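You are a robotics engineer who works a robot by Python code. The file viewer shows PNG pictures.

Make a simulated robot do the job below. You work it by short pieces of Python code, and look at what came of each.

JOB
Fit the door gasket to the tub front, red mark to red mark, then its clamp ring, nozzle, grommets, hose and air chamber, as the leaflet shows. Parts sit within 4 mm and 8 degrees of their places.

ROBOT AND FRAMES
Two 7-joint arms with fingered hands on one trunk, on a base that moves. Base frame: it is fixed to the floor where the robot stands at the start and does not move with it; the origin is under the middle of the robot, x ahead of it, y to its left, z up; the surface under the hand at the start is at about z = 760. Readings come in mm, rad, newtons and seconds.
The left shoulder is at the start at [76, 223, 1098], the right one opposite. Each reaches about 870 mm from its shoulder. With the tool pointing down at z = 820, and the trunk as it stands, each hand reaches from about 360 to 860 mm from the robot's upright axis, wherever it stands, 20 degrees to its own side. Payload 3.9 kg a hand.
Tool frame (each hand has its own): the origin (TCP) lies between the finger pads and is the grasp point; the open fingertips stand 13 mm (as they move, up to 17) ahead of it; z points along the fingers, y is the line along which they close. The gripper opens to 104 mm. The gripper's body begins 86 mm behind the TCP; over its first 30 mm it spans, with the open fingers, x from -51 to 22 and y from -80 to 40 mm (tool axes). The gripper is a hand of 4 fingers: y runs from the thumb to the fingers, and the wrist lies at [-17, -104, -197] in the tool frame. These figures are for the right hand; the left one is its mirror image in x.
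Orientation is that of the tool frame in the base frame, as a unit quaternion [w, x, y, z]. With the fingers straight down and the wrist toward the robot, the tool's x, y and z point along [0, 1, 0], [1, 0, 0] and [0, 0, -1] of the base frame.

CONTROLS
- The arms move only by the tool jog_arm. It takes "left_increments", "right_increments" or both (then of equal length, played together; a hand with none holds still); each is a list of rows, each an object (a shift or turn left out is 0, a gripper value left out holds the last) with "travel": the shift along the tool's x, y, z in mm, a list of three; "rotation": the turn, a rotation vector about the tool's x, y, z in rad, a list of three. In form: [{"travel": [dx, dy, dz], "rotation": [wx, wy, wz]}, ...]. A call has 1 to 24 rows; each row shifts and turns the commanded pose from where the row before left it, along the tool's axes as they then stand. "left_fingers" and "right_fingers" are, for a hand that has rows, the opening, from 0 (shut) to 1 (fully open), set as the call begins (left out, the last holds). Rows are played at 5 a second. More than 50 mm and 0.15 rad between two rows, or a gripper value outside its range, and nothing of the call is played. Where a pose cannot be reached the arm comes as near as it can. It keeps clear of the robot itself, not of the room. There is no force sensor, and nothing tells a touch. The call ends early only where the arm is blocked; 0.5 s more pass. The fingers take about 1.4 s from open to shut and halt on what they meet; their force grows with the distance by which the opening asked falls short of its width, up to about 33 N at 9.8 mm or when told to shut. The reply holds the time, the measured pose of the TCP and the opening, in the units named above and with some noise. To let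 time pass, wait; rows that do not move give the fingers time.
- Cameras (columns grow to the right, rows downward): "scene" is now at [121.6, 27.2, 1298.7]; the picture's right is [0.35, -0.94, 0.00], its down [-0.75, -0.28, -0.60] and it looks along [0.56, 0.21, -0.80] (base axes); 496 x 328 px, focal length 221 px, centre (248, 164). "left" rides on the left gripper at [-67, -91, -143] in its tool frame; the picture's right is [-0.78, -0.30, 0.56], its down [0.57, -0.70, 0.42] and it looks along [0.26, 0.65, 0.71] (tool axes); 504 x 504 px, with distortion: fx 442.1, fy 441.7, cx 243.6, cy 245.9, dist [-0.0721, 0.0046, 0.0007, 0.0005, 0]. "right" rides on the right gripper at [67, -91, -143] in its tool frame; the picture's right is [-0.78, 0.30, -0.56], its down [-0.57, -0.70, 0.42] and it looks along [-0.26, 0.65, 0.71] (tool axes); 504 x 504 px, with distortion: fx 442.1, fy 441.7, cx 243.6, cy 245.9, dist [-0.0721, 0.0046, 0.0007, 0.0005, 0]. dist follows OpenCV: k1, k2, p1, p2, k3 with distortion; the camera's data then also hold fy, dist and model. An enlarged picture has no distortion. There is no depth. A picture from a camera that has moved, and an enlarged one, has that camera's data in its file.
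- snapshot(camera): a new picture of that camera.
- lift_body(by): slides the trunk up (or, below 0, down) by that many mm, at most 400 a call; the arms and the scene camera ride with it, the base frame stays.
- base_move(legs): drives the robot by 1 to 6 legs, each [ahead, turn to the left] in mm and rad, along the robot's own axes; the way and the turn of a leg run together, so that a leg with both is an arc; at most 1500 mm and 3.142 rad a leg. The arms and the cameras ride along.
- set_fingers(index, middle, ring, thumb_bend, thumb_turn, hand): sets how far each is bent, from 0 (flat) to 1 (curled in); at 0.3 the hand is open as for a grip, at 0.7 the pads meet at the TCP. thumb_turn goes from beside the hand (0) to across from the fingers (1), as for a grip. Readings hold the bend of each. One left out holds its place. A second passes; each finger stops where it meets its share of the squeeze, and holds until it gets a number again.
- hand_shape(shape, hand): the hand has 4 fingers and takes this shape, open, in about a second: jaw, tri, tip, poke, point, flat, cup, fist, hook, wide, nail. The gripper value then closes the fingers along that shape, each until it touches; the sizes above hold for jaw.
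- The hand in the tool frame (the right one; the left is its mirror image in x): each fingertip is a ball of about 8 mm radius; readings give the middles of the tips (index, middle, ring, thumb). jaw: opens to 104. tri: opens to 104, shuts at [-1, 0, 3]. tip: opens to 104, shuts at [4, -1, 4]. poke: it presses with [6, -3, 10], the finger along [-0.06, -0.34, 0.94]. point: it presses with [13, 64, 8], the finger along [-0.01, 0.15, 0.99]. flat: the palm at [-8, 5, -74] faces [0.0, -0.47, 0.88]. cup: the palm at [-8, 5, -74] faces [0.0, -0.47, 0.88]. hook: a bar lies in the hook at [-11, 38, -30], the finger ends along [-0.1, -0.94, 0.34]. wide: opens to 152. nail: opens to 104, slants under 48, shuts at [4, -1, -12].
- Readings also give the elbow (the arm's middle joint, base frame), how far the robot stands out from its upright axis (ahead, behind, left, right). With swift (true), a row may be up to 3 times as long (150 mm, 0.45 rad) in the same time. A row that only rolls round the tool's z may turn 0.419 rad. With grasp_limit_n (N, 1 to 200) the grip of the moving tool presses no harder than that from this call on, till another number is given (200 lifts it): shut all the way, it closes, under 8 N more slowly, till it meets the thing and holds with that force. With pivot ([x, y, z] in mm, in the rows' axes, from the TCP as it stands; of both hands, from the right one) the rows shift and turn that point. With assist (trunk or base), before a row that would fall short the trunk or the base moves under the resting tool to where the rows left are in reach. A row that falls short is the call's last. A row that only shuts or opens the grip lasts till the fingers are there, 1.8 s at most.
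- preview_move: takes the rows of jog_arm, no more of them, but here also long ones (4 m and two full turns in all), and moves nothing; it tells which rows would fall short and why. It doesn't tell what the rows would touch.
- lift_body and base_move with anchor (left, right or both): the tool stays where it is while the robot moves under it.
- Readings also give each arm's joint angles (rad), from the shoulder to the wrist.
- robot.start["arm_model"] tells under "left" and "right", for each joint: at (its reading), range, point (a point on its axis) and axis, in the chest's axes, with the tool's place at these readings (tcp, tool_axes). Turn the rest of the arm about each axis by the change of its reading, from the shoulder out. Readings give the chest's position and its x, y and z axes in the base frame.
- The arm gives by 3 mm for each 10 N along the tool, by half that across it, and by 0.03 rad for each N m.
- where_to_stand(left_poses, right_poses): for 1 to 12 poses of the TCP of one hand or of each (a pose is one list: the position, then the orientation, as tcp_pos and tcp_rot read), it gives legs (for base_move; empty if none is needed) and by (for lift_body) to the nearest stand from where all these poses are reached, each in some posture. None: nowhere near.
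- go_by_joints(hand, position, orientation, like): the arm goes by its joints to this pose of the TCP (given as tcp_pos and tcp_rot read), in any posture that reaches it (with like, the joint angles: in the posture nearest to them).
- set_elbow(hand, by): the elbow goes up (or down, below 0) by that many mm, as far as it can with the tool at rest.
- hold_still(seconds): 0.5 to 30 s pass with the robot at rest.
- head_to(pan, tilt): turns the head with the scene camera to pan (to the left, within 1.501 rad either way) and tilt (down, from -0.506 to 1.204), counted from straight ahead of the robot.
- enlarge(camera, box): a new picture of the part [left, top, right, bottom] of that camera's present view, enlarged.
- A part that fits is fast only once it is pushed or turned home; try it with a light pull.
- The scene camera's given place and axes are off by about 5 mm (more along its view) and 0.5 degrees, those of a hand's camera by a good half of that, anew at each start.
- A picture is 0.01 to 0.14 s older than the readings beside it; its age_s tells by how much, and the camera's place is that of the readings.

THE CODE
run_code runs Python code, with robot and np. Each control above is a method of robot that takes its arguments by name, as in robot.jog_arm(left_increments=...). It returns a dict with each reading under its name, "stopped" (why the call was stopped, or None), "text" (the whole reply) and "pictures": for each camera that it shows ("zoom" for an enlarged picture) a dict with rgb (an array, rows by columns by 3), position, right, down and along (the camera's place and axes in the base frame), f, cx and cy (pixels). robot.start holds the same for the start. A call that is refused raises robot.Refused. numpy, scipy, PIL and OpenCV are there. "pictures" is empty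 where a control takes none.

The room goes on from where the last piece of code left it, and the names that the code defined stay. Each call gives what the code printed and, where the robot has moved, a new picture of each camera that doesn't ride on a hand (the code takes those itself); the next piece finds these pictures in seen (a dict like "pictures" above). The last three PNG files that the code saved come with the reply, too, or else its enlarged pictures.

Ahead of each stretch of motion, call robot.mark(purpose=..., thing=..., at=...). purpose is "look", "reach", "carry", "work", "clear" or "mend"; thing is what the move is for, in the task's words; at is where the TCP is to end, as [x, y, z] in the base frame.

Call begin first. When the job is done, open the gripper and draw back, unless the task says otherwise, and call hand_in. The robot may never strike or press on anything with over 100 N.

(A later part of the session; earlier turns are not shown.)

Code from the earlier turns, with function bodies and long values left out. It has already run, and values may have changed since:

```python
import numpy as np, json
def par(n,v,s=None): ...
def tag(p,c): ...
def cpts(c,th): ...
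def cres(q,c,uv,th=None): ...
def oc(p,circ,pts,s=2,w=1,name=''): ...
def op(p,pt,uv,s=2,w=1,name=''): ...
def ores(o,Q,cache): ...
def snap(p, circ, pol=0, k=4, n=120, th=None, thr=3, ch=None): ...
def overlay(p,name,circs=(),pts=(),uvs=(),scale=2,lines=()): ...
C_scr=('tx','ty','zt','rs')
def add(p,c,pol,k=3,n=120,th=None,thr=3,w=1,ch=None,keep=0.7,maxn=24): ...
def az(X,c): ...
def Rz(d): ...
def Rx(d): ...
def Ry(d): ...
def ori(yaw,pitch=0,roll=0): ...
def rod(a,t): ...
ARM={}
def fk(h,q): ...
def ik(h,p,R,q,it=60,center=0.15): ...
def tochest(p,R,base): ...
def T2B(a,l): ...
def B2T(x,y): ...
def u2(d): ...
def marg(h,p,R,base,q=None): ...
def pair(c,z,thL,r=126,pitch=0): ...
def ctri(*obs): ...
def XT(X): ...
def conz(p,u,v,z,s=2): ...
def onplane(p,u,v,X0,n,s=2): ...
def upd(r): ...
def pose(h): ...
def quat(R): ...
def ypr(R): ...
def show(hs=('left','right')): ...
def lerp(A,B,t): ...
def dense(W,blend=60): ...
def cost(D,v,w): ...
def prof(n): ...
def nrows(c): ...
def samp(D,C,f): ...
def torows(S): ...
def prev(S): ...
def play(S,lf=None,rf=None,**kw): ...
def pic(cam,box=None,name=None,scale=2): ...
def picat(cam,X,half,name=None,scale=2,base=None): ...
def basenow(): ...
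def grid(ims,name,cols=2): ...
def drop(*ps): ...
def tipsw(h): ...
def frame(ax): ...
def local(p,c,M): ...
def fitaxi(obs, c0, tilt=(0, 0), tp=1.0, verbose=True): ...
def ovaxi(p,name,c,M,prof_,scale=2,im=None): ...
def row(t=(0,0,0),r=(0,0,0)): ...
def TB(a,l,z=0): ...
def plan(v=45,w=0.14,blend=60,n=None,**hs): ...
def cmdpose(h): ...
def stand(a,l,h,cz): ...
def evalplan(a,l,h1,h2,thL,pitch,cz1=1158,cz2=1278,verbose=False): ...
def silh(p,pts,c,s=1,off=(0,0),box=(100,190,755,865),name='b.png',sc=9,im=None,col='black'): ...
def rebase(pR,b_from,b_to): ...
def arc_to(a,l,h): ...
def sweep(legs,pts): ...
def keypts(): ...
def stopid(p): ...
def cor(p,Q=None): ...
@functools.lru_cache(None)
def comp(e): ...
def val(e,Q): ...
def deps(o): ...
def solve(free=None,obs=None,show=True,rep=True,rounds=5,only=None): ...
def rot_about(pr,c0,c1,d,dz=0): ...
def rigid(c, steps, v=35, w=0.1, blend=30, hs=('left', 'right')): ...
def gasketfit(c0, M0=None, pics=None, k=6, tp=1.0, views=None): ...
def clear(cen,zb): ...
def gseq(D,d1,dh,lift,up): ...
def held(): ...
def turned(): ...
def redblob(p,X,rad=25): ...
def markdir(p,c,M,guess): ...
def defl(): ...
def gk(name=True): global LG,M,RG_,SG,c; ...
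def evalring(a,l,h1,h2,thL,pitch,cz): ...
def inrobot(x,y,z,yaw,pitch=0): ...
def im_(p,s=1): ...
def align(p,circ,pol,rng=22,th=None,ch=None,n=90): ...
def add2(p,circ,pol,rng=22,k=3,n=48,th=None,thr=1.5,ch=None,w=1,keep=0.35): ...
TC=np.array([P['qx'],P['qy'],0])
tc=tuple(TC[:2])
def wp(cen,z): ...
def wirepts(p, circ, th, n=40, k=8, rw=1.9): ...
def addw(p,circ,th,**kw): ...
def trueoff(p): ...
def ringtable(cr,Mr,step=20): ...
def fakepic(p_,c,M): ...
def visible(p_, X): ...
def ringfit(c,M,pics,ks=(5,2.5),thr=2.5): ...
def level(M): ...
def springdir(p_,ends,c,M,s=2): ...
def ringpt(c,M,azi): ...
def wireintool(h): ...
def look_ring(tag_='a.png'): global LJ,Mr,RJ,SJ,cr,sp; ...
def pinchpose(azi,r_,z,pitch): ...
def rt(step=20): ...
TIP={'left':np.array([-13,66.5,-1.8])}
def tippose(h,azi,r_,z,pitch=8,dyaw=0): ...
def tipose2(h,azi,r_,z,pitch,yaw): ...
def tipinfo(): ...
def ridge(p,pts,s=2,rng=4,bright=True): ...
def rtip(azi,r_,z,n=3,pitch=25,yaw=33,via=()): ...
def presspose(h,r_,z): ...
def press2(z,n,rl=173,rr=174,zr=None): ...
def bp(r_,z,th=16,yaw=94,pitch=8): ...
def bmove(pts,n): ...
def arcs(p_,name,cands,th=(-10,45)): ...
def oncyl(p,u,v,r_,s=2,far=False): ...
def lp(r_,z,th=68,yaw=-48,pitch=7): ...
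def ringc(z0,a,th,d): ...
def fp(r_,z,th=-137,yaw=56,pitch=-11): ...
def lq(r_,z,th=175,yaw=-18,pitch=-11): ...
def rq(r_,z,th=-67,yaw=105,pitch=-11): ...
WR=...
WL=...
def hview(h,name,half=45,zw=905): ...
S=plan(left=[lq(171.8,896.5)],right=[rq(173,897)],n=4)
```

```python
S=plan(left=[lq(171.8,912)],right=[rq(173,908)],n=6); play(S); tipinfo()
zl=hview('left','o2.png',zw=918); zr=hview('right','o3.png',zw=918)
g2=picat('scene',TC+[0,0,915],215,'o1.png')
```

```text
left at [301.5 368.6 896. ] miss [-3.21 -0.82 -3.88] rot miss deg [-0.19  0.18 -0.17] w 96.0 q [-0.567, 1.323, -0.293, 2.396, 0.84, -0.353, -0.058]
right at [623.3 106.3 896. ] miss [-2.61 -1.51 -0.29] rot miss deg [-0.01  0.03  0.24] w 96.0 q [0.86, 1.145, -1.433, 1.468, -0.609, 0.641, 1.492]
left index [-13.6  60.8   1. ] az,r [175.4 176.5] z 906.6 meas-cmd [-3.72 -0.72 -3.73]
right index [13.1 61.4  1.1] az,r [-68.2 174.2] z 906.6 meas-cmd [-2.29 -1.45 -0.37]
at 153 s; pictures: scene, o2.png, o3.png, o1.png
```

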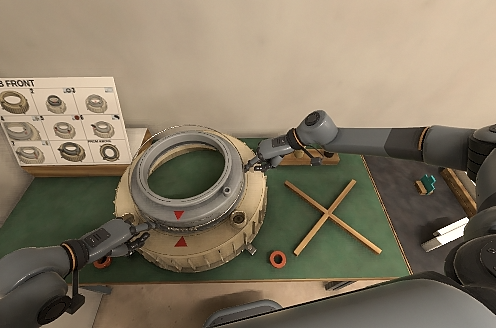

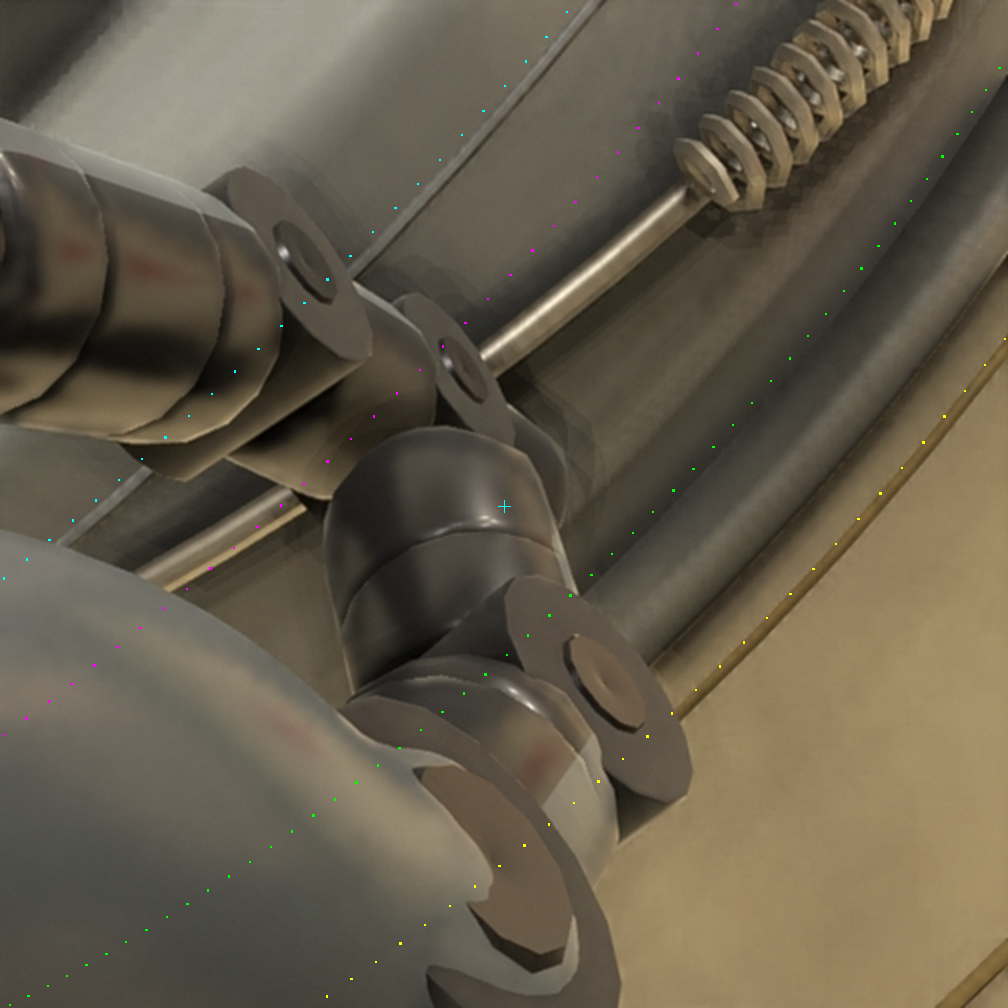

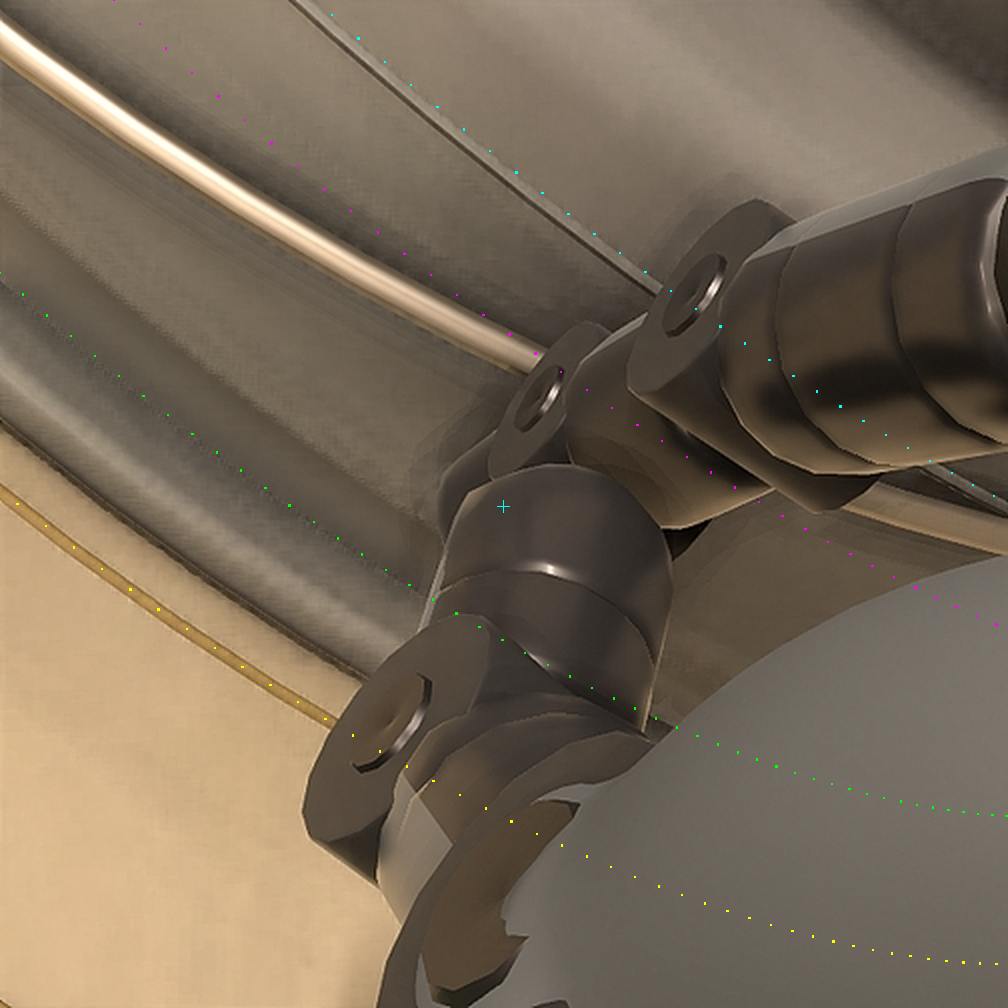

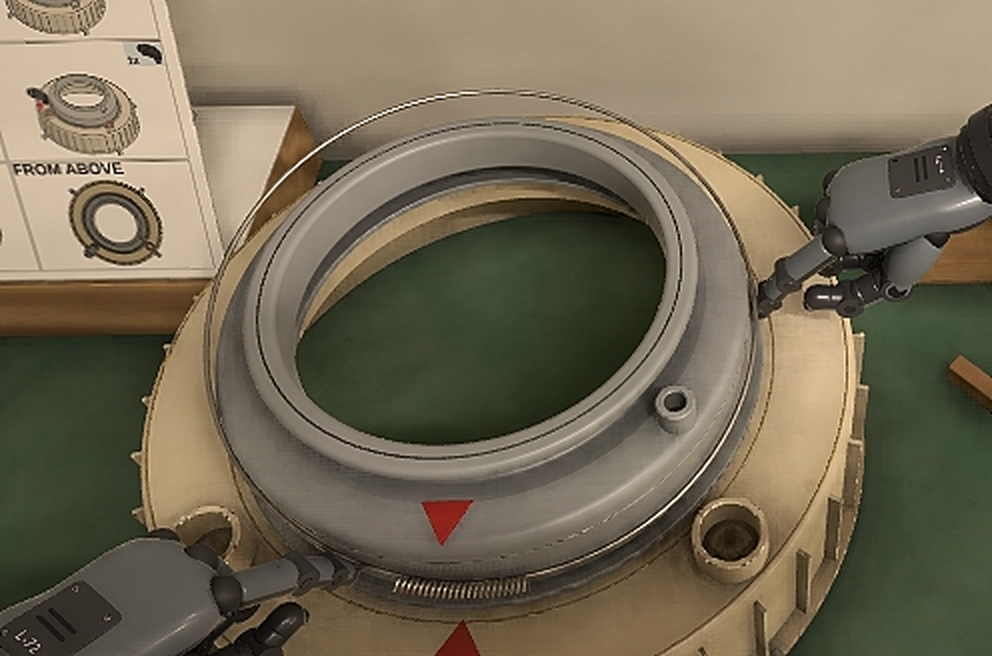

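```python
S=plan(left=[lq(175.2,909.5)],right=[rq(174.8,908)],n=4); play(S); tipinfo()
zl=hview('left','o2.png',zw=918); zr=hview('right','o3.png',zw=918)
g2=picat('scene',TC+[0,0,915],215,'o1.png')
```

```text
left at [298.7 367.8 896.6] miss [-2.62 -1.92 -0.78] rot miss deg [-0.1   0.09 -0.32] w 0.0 q [-0.578, 1.332, -0.29, 2.395, 0.845, -0.339, -0.065]
right at [625.1 104.4 895.9] miss [-1.52 -1.75 -0.39] rot miss deg [0.   0.02 0.37] w 0.1 q [0.859, 1.145, -1.431, 1.464, -0.607, 0.646, 1.487]
left index [-12.5  64.   -1.2] az,r [175.7 176.4] z 910.0 meas-cmd [-2.53 -1.72 -0.74]
right index [13.3 62.2 -0.3] az,r [-68.  176.1] z 908.1 meas-cmd [-1.49 -1.85 -0.38]
at 155 s; pictures: scene, o2.png, o3.png, o1.png
```

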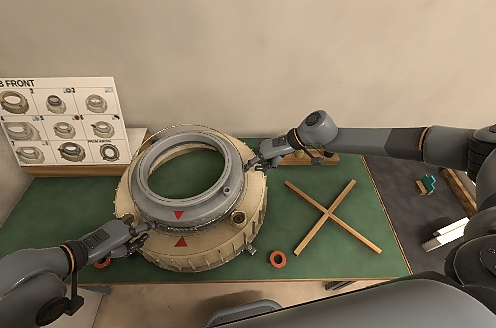

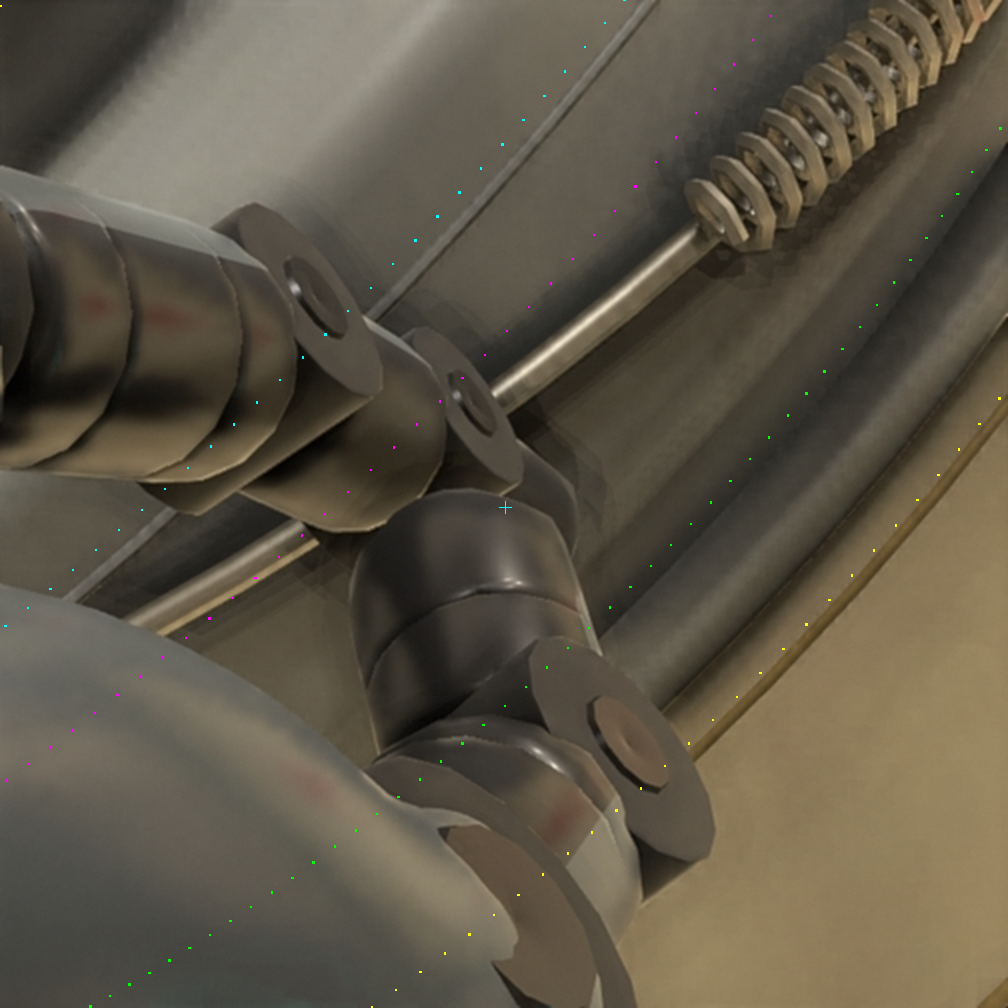

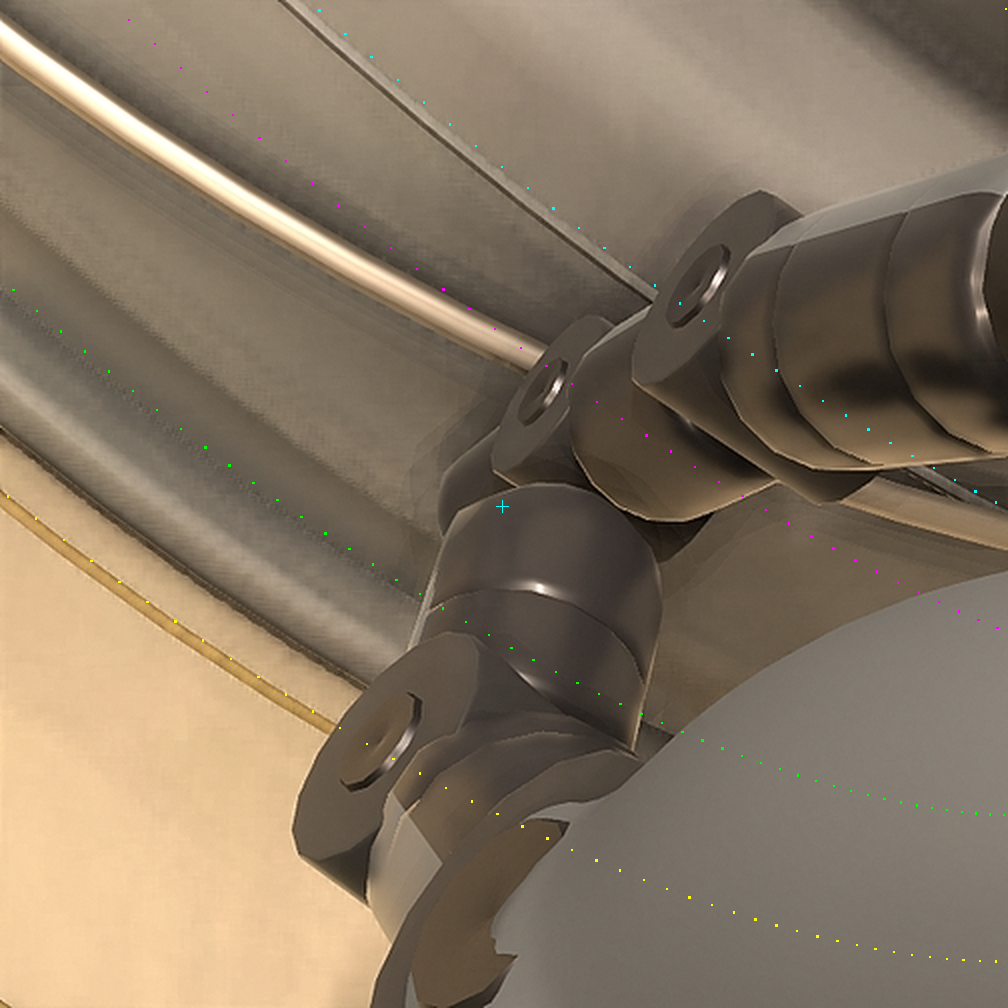

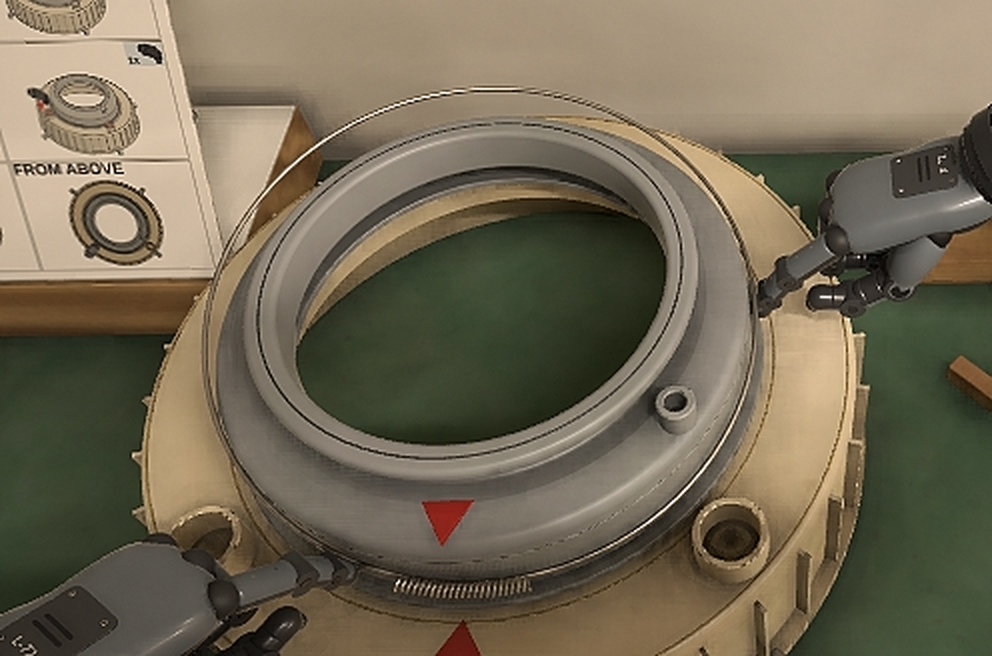

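```python
s0=pic('scene')
fl=picat('scene',tipsw('left')[0]+[0,0,5],25,base=s0); fr=picat('scene',tipsw('right')[0]+[0,0,5],25,base=s0)
for p_,n_,h in((fl,'fl.png','left'),(fr,'fr.png','right')): overlay(p_,n_,pts=[tipsw(h)[0]],circs=[(TC[0],TC[1],929.3,165.4),(TC[0],TC[1],917,168.3),C_scr])
```

```text
at 155 s; pictures: fl.png, fr.png
```

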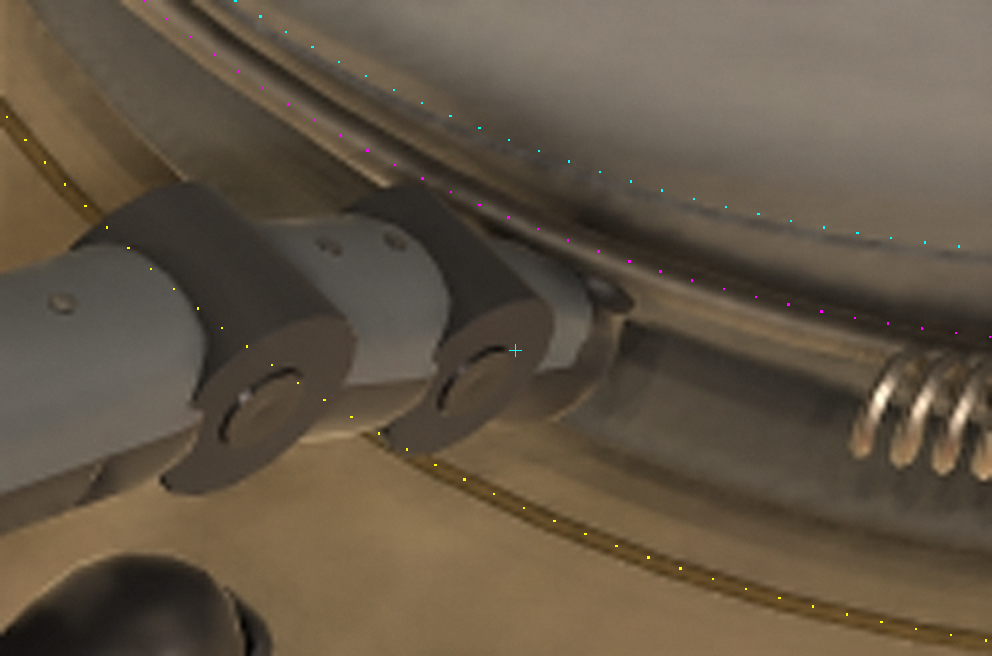

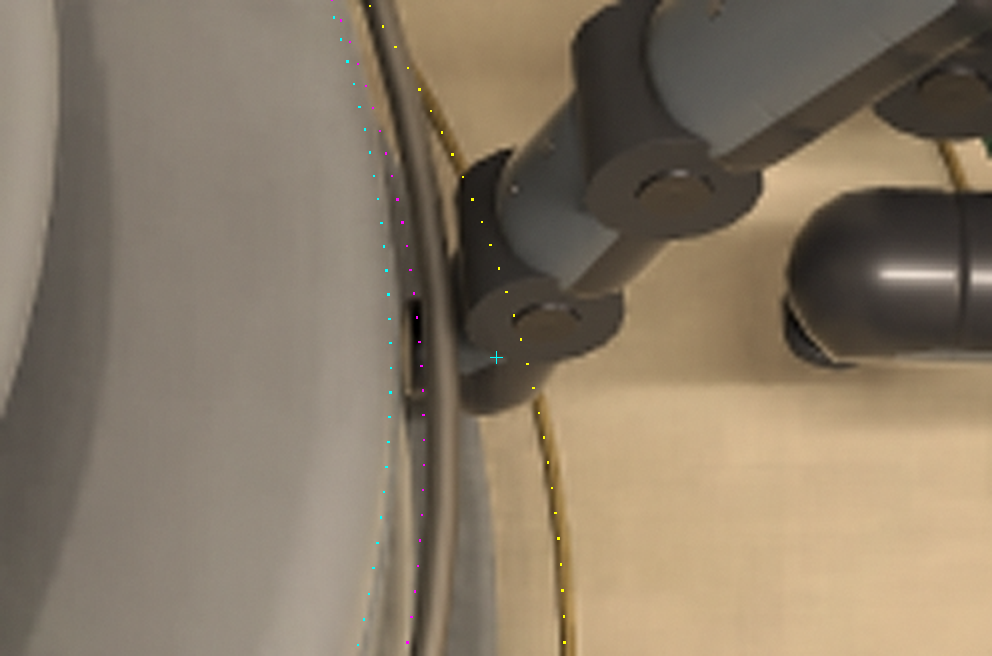

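```python
S=plan(left=[lq(177.4,910.5)],right=[rq(176.8,909)],n=4); play(S); tipinfo()
s0=pic('scene'); g2=picat('scene',TC+[0,0,915],215,'o1.png',base=s0)
fl=picat('scene',tipsw('left')[0]+[0,0,5],25,base=s0); fr=picat('scene',tipsw('right')[0]+[0,0,5],25,base=s0)
for p_,n_,h in((fl,'fl.png','left'),(fr,'fr.png','right')): overlay(p_,n_,pts=[tipsw(h)[0]],circs=[(TC[0],TC[1],929.3,165.4),(TC[0],TC[1],917,168.3),C_scr])
```

```text
left at [298.7 368.6 898.5] miss [-0.43 -1.31  0.12] rot miss deg [-0.23 -0.15 -0.26] w 0.0 q [-0.59, 1.339, -0.281, 2.398, 0.846, -0.33, -0.065]
right at [624.9 102.  896.9] miss [-2.5  -2.31 -0.39] rot miss deg [-0.02  0.15  0.25] w 0.1 q [0.859, 1.152, -1.429, 1.471, -0.607, 0.644, 1.489]
left index [-12.6  65.6  -1. ] az,r [175.5 174.9] z 912.3 meas-cmd [-0.54 -1.35  0.15]
right index [12.4 64.8 -0.9] az,r [-67.9 175.9] z 910.2 meas-cmd [-2.4  -2.26 -0.41]
at 156 s; pictures: scene, o1.png, fl.png, fr.png
```

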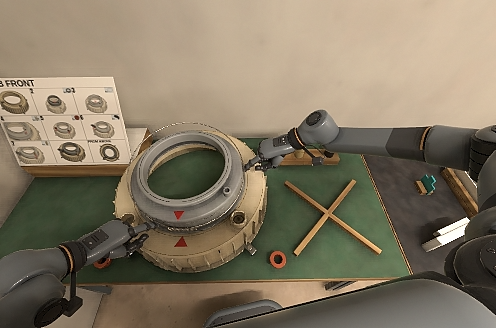

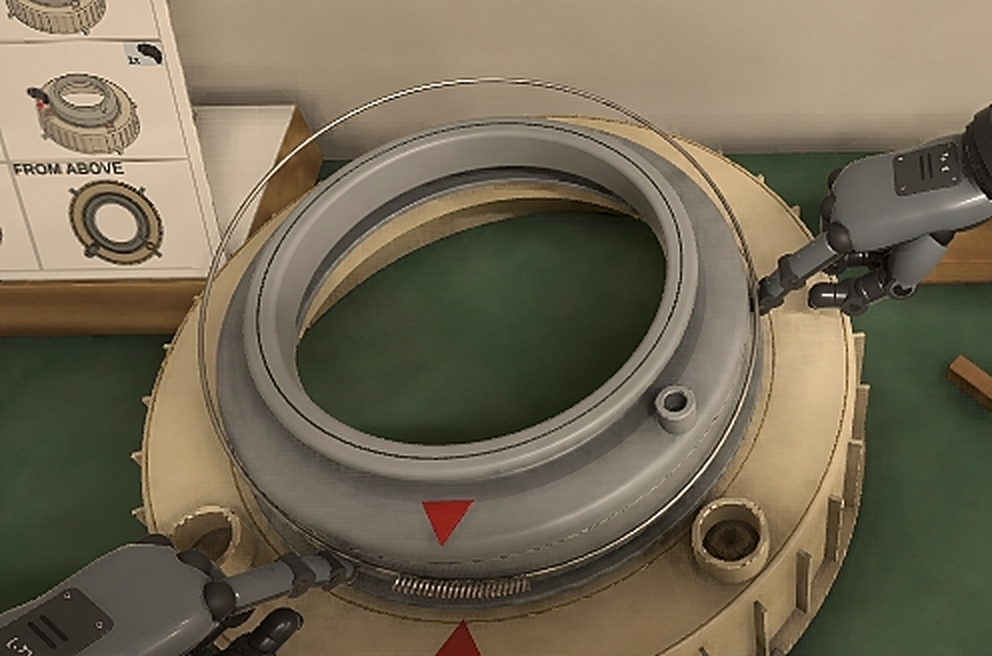

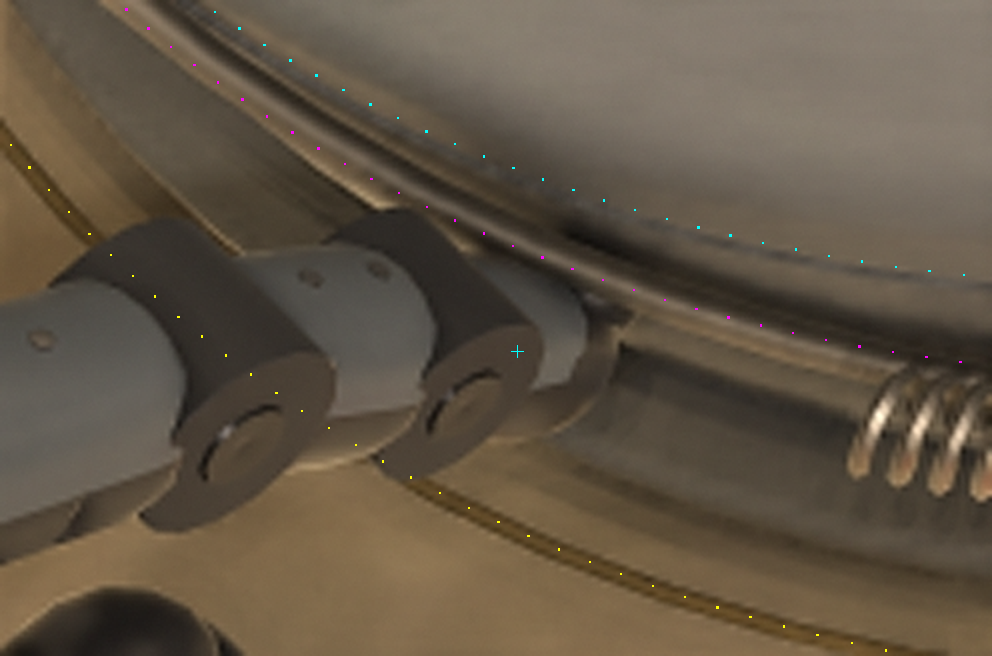

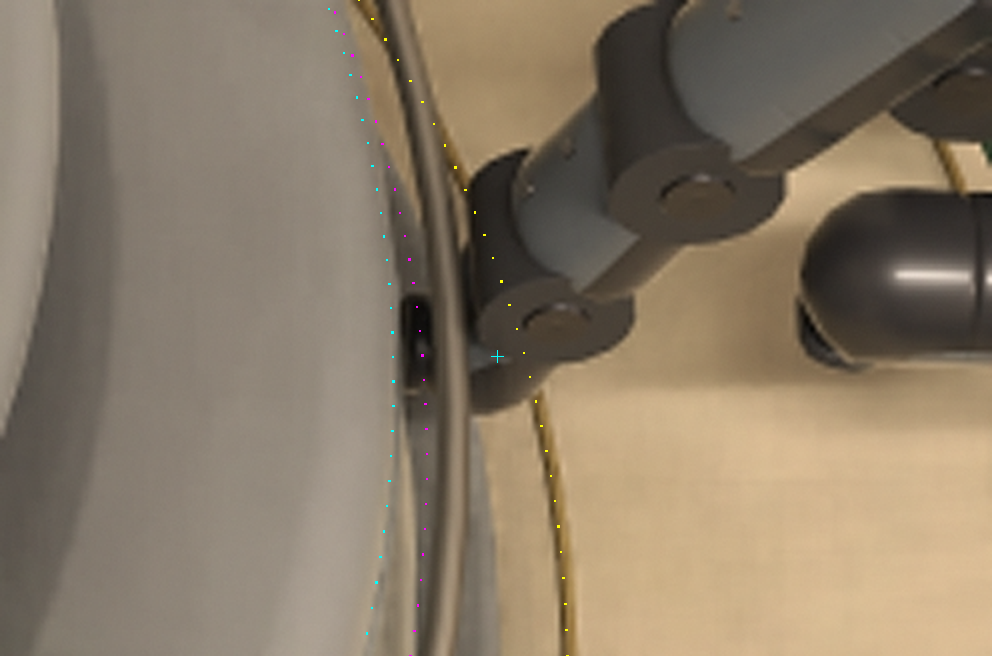

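```python
def shiftboth(d,n=4):
    S=plan(**{h:[(cmdpose(h)[0]+d,cmdpose(h)[1])] for h in('left','right')},n=n); play(S); tipinfo()
def look3():
    s0=pic('scene'); g2=picat('scene',TC+[0,0,915],215,'o1.png',base=s0)
    fl=picat('scene',tipsw('left')[0]+[0,0,5],25,base=s0); fr=picat('scene',tipsw('right')[0]+[0,0,5],25,base=s0)
    for p_,n_,h in((fl,'fl.png','left'),(fr,'fr.png','right')): overlay(p_,n_,pts=[tipsw(h)[0]],circs=[(TC[0],TC[1],929.3,165.4),(TC[0],TC[1],917,168.3),C_scr])
shiftboth(4.5*u2(-126)); look3()
```

```text
left at [297.6 366.4 897.3] miss [ 1.    0.09 -1.05] rot miss deg [-0.22  0.02  0.01] w 0.0 q [-0.606, 1.319, -0.276, 2.409, 0.82, -0.34, -0.056]
right at [625.3 101.1 897.2] miss [ 0.64  0.48 -0.11] rot miss deg [-0.03  0.15  0.14] w 95.9 q [0.853, 1.162, -1.428, 1.482, -0.606, 0.641, 1.489]
left index [-12.6  64.   -0.5] az,r [176.1 177.1] z 910.1 meas-cmd [ 1.03  0.19 -1.1 ]
right index [13.  62.7 -0.9] az,r [-68.1 178.9] z 910.1 meas-cmd [0.63 0.24 0.07]
at 157 s; pictures: scene, o1.png, fl.png, fr.png
```

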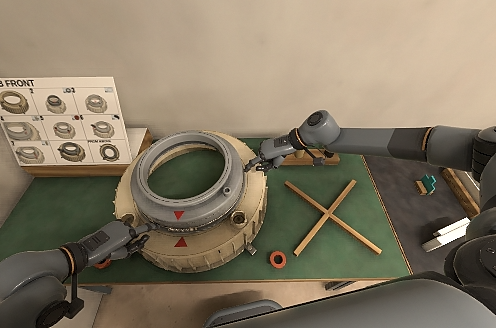

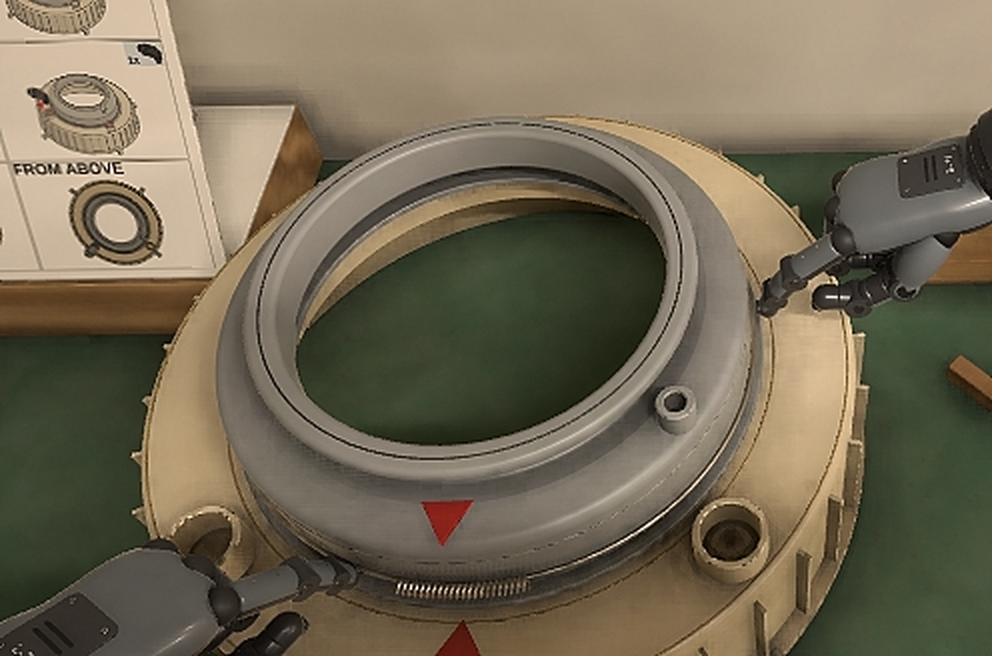

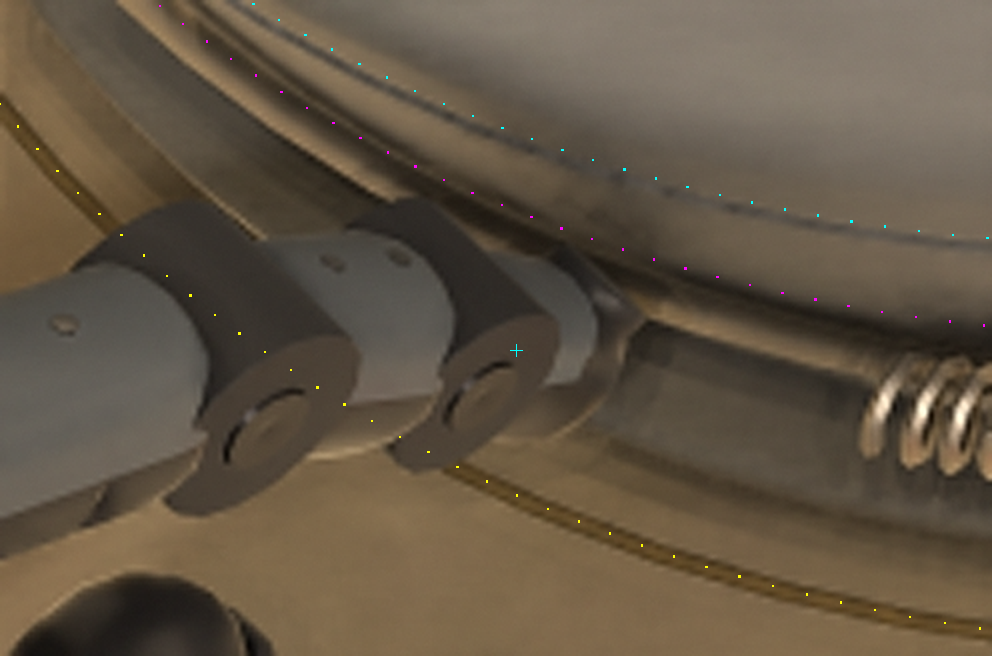

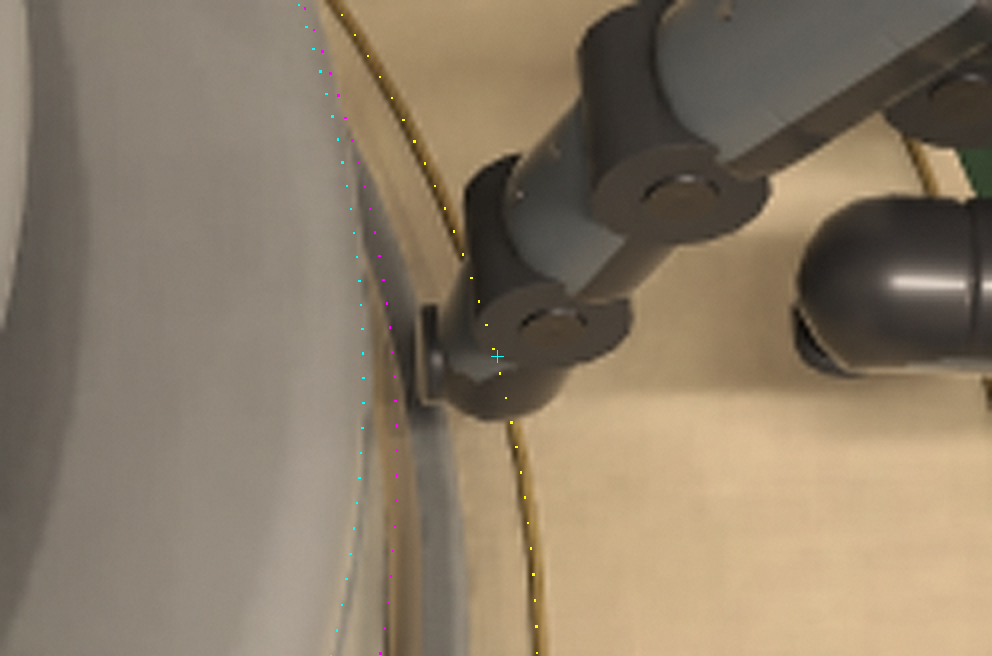

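```python
zl=hview('left','o2.png',half=80,zw=895); zr=hview('right','o3.png',half=80,zw=895)
sp=picat('scene',TC+170*u2(-150)+[0,0,900],70); overlay(sp,'o1.png',circs=[(TC[0],TC[1],929.3,165.4),(TC[0],TC[1],895,168.3),C_scr])
```

```text
at 157 s; pictures: o2.png, o3.png, o1.png
```

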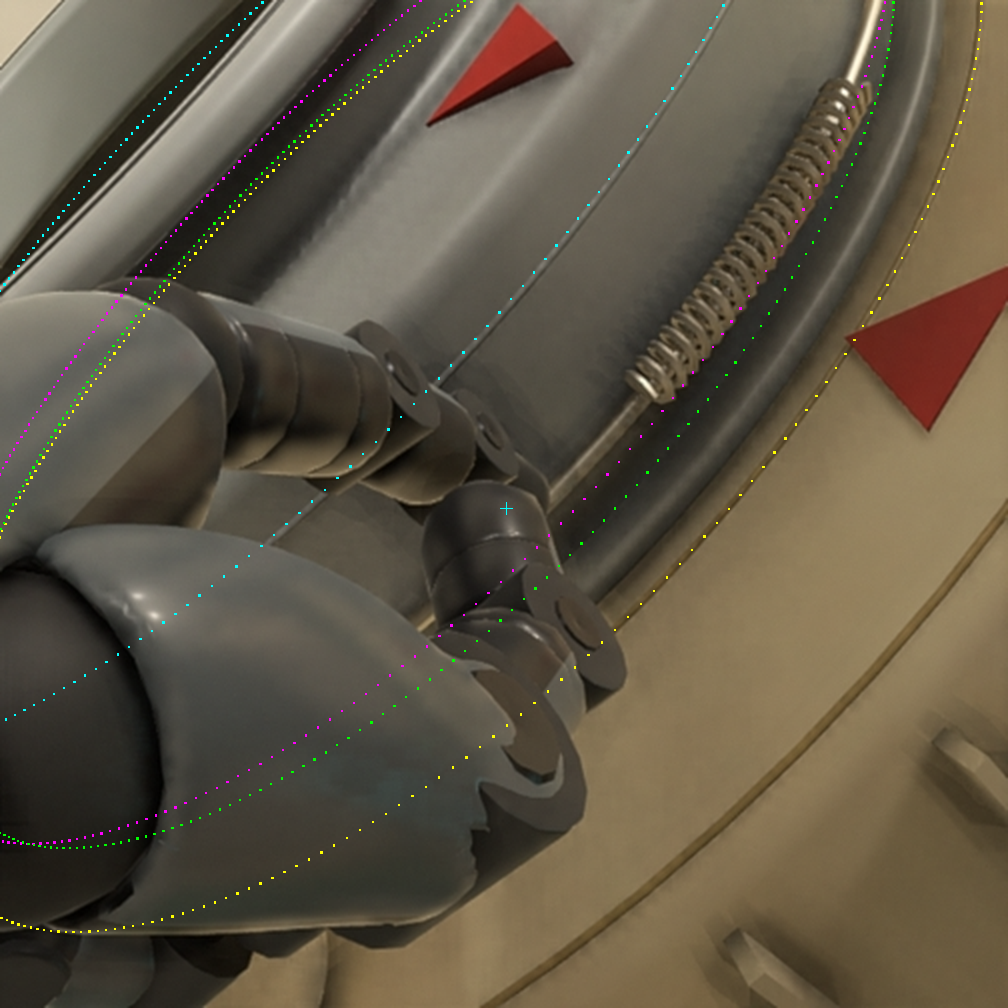

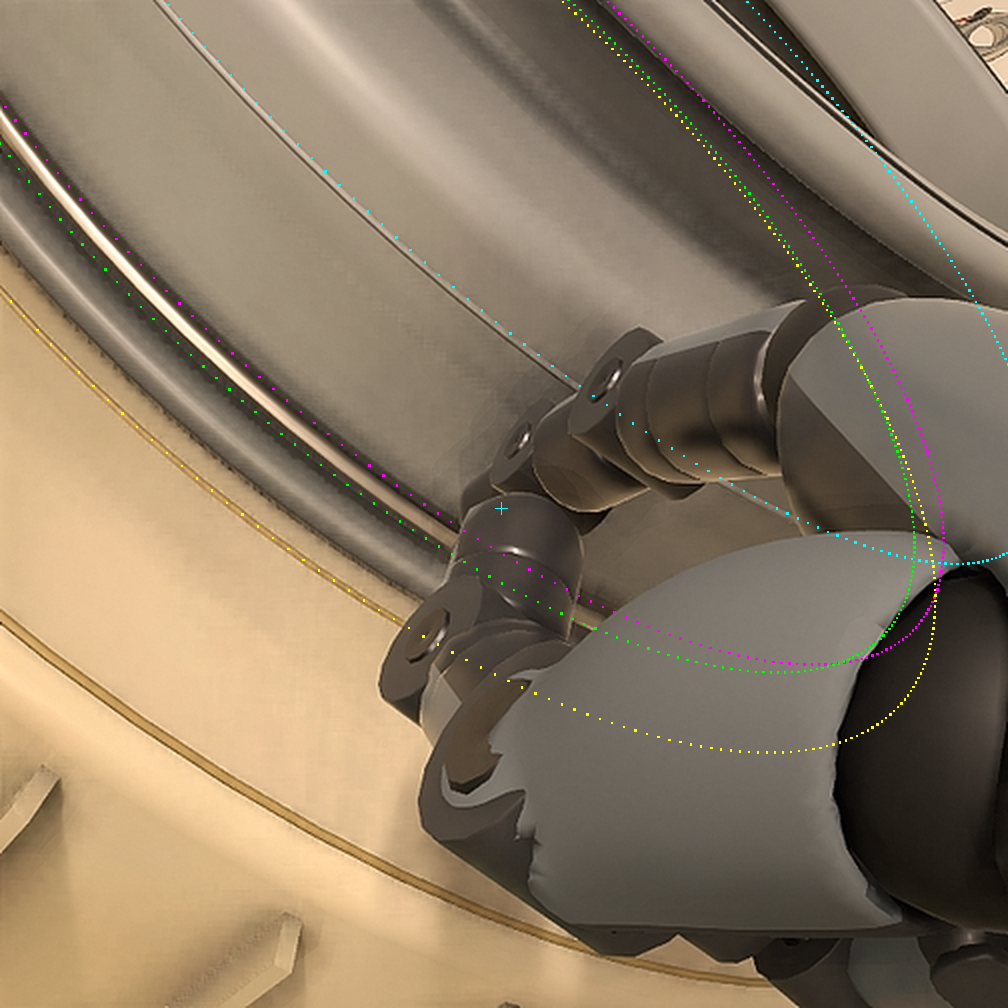

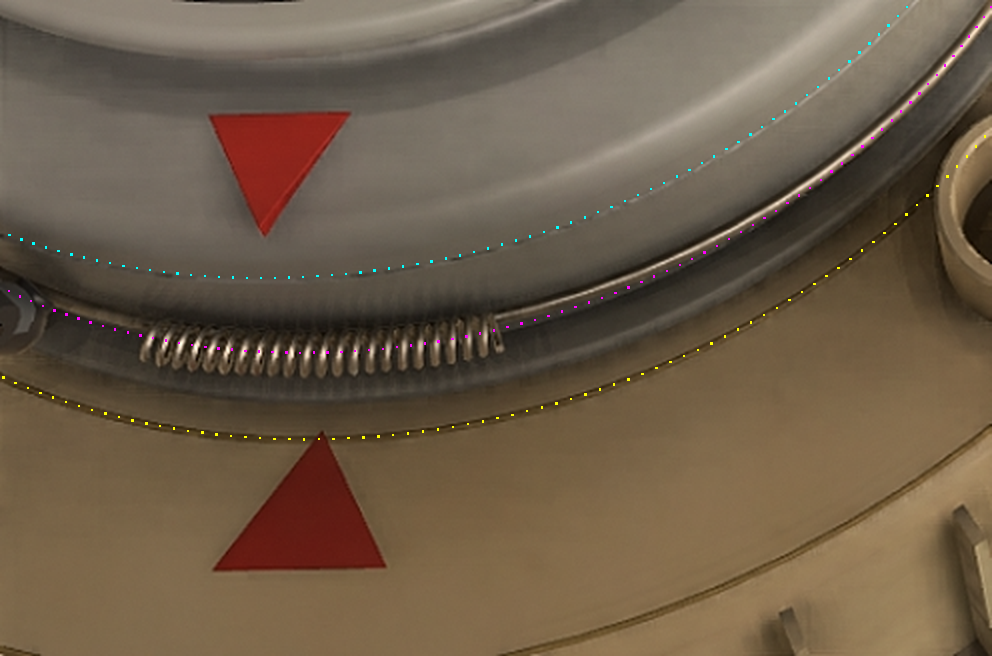

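```python
TIP['left']=np.array([-13,63.5,-0.5]); TIP['right']=np.array([13,63,-0.5])
THL,THR=120,-60
def presspose(h,r_,z):
    return tipose2(h,THL if h=='left' else THR,r_,z,3,-58 if h=='left' else 117)
WL=[lq(186,928,th=172,pitch=-8),tipose2('left',147,190,936,-2,-35),presspose('left',180,930),presspose('left',175.5,916)]
WR=[presspose('right',177,914),presspose('right',175.3,908)]
S=plan(left=WL,right=WR,v=40,w=0.14,blend=20)
r=prev(S)
for h in S:
  for s in S[h]: X=s[0]+s[1]@TIP[h]; print(np.round(az(X,tc),0),round(X[2]),end=' | ')
  print()
print(ARM['right']['lim'])
```

```text
9 rows: every row is in reach
left fingertips at the last pose, as now bent (base frame): [[442.0, 475.0, 916.0], [427.0, 545.0, 975.0], [442.0, 557.0, 980.0], [421.0, 499.0, 944.0]]
right fingertips at the last pose, as now bent (base frame): [[618.0, 171.0, 908.0], [670.0, 123.0, 967.0], [688.0, 129.0, 973.0], [628.0, 141.0, 935.0]]
[176. 179.] 911 | [175. 181.] 916 | [170. 184.] 928 | [161. 183.] 932 | [151. 186.] 935 | [142. 184.] 935 | [134. 179.] 933 | [125. 178.] 931 | [120. 178.] 923 | [120. 176.] 916 | 
[-68. 178.] 910 | [-68. 178.] 910 | [-67. 178.] 910 | [-66. 177.] 911 | [-65. 177.] 912 | [-63. 176.] 912 | [-62. 176.] 913 | [-61. 176.] 913 | [-60. 176.] 911 | [-60. 175.] 908 | 
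[[-1.15  2.97]
 [-0.4   2.57]
 [-2.57  2.57]
 [ 0.03  2.51]
 [-2.86  2.86]
 [-2.01  2.01]
 [-3.    3.  ]]
at 157 s; pictures: scene
```

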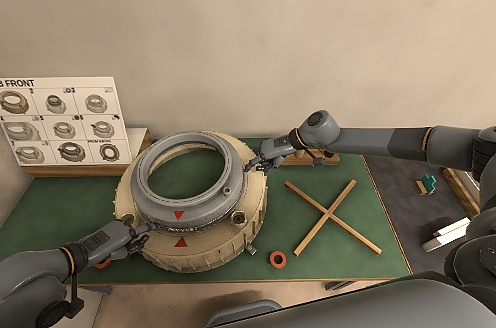

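```python
WR=[presspose('right',180,914),presspose('right',175.5,907)]
S=plan(left=WL,right=WR,v=40,w=0.14,blend=12)
robot.mark(purpose='reach',thing='clamp ring: press it home',at=[float(x) for x in WR[-1][0]])
play(S); tipinfo()
zl=hview('left','o2.png',half=80,zw=895); zr=hview('right','o3.png',half=80,zw=895)
sp=picat('scene',TC+170*u2(-163)+[0,0,900],90); overlay(sp,'o1.png',circs=[(TC[0],TC[1],929.3,165.4),(TC[0],TC[1],895,168.3),C_scr])
```

```text
left at [419.6 534.  919.6] miss [-0.15 -1.62  0.78] rot miss deg [-0.15  0.05  0.05] w 0.0 q [0.501, 1.093, -0.552, 1.531, 1.742, -1.297, -1.232]
right at [658.2 119.9 909.2] miss [ 0.2  -0.88 -0.6 ] rot miss deg [ 0.07 -0.08  0.19] w 95.9 q [1.143, 0.998, -1.597, 1.251, -0.803, 0.867, 1.62]
left index [-12.9  63.5  -0.7] az,r [120.3 174.1] z 917.1 meas-cmd [-0.34 -1.8   0.59]
right index [13.1 63.2  0.6] az,r [-60.2 176.2] z 905.3 meas-cmd [ 0.06 -0.7  -1.01]
at 159 s; pictures: scene, o2.png, o3.png, o1.png
```

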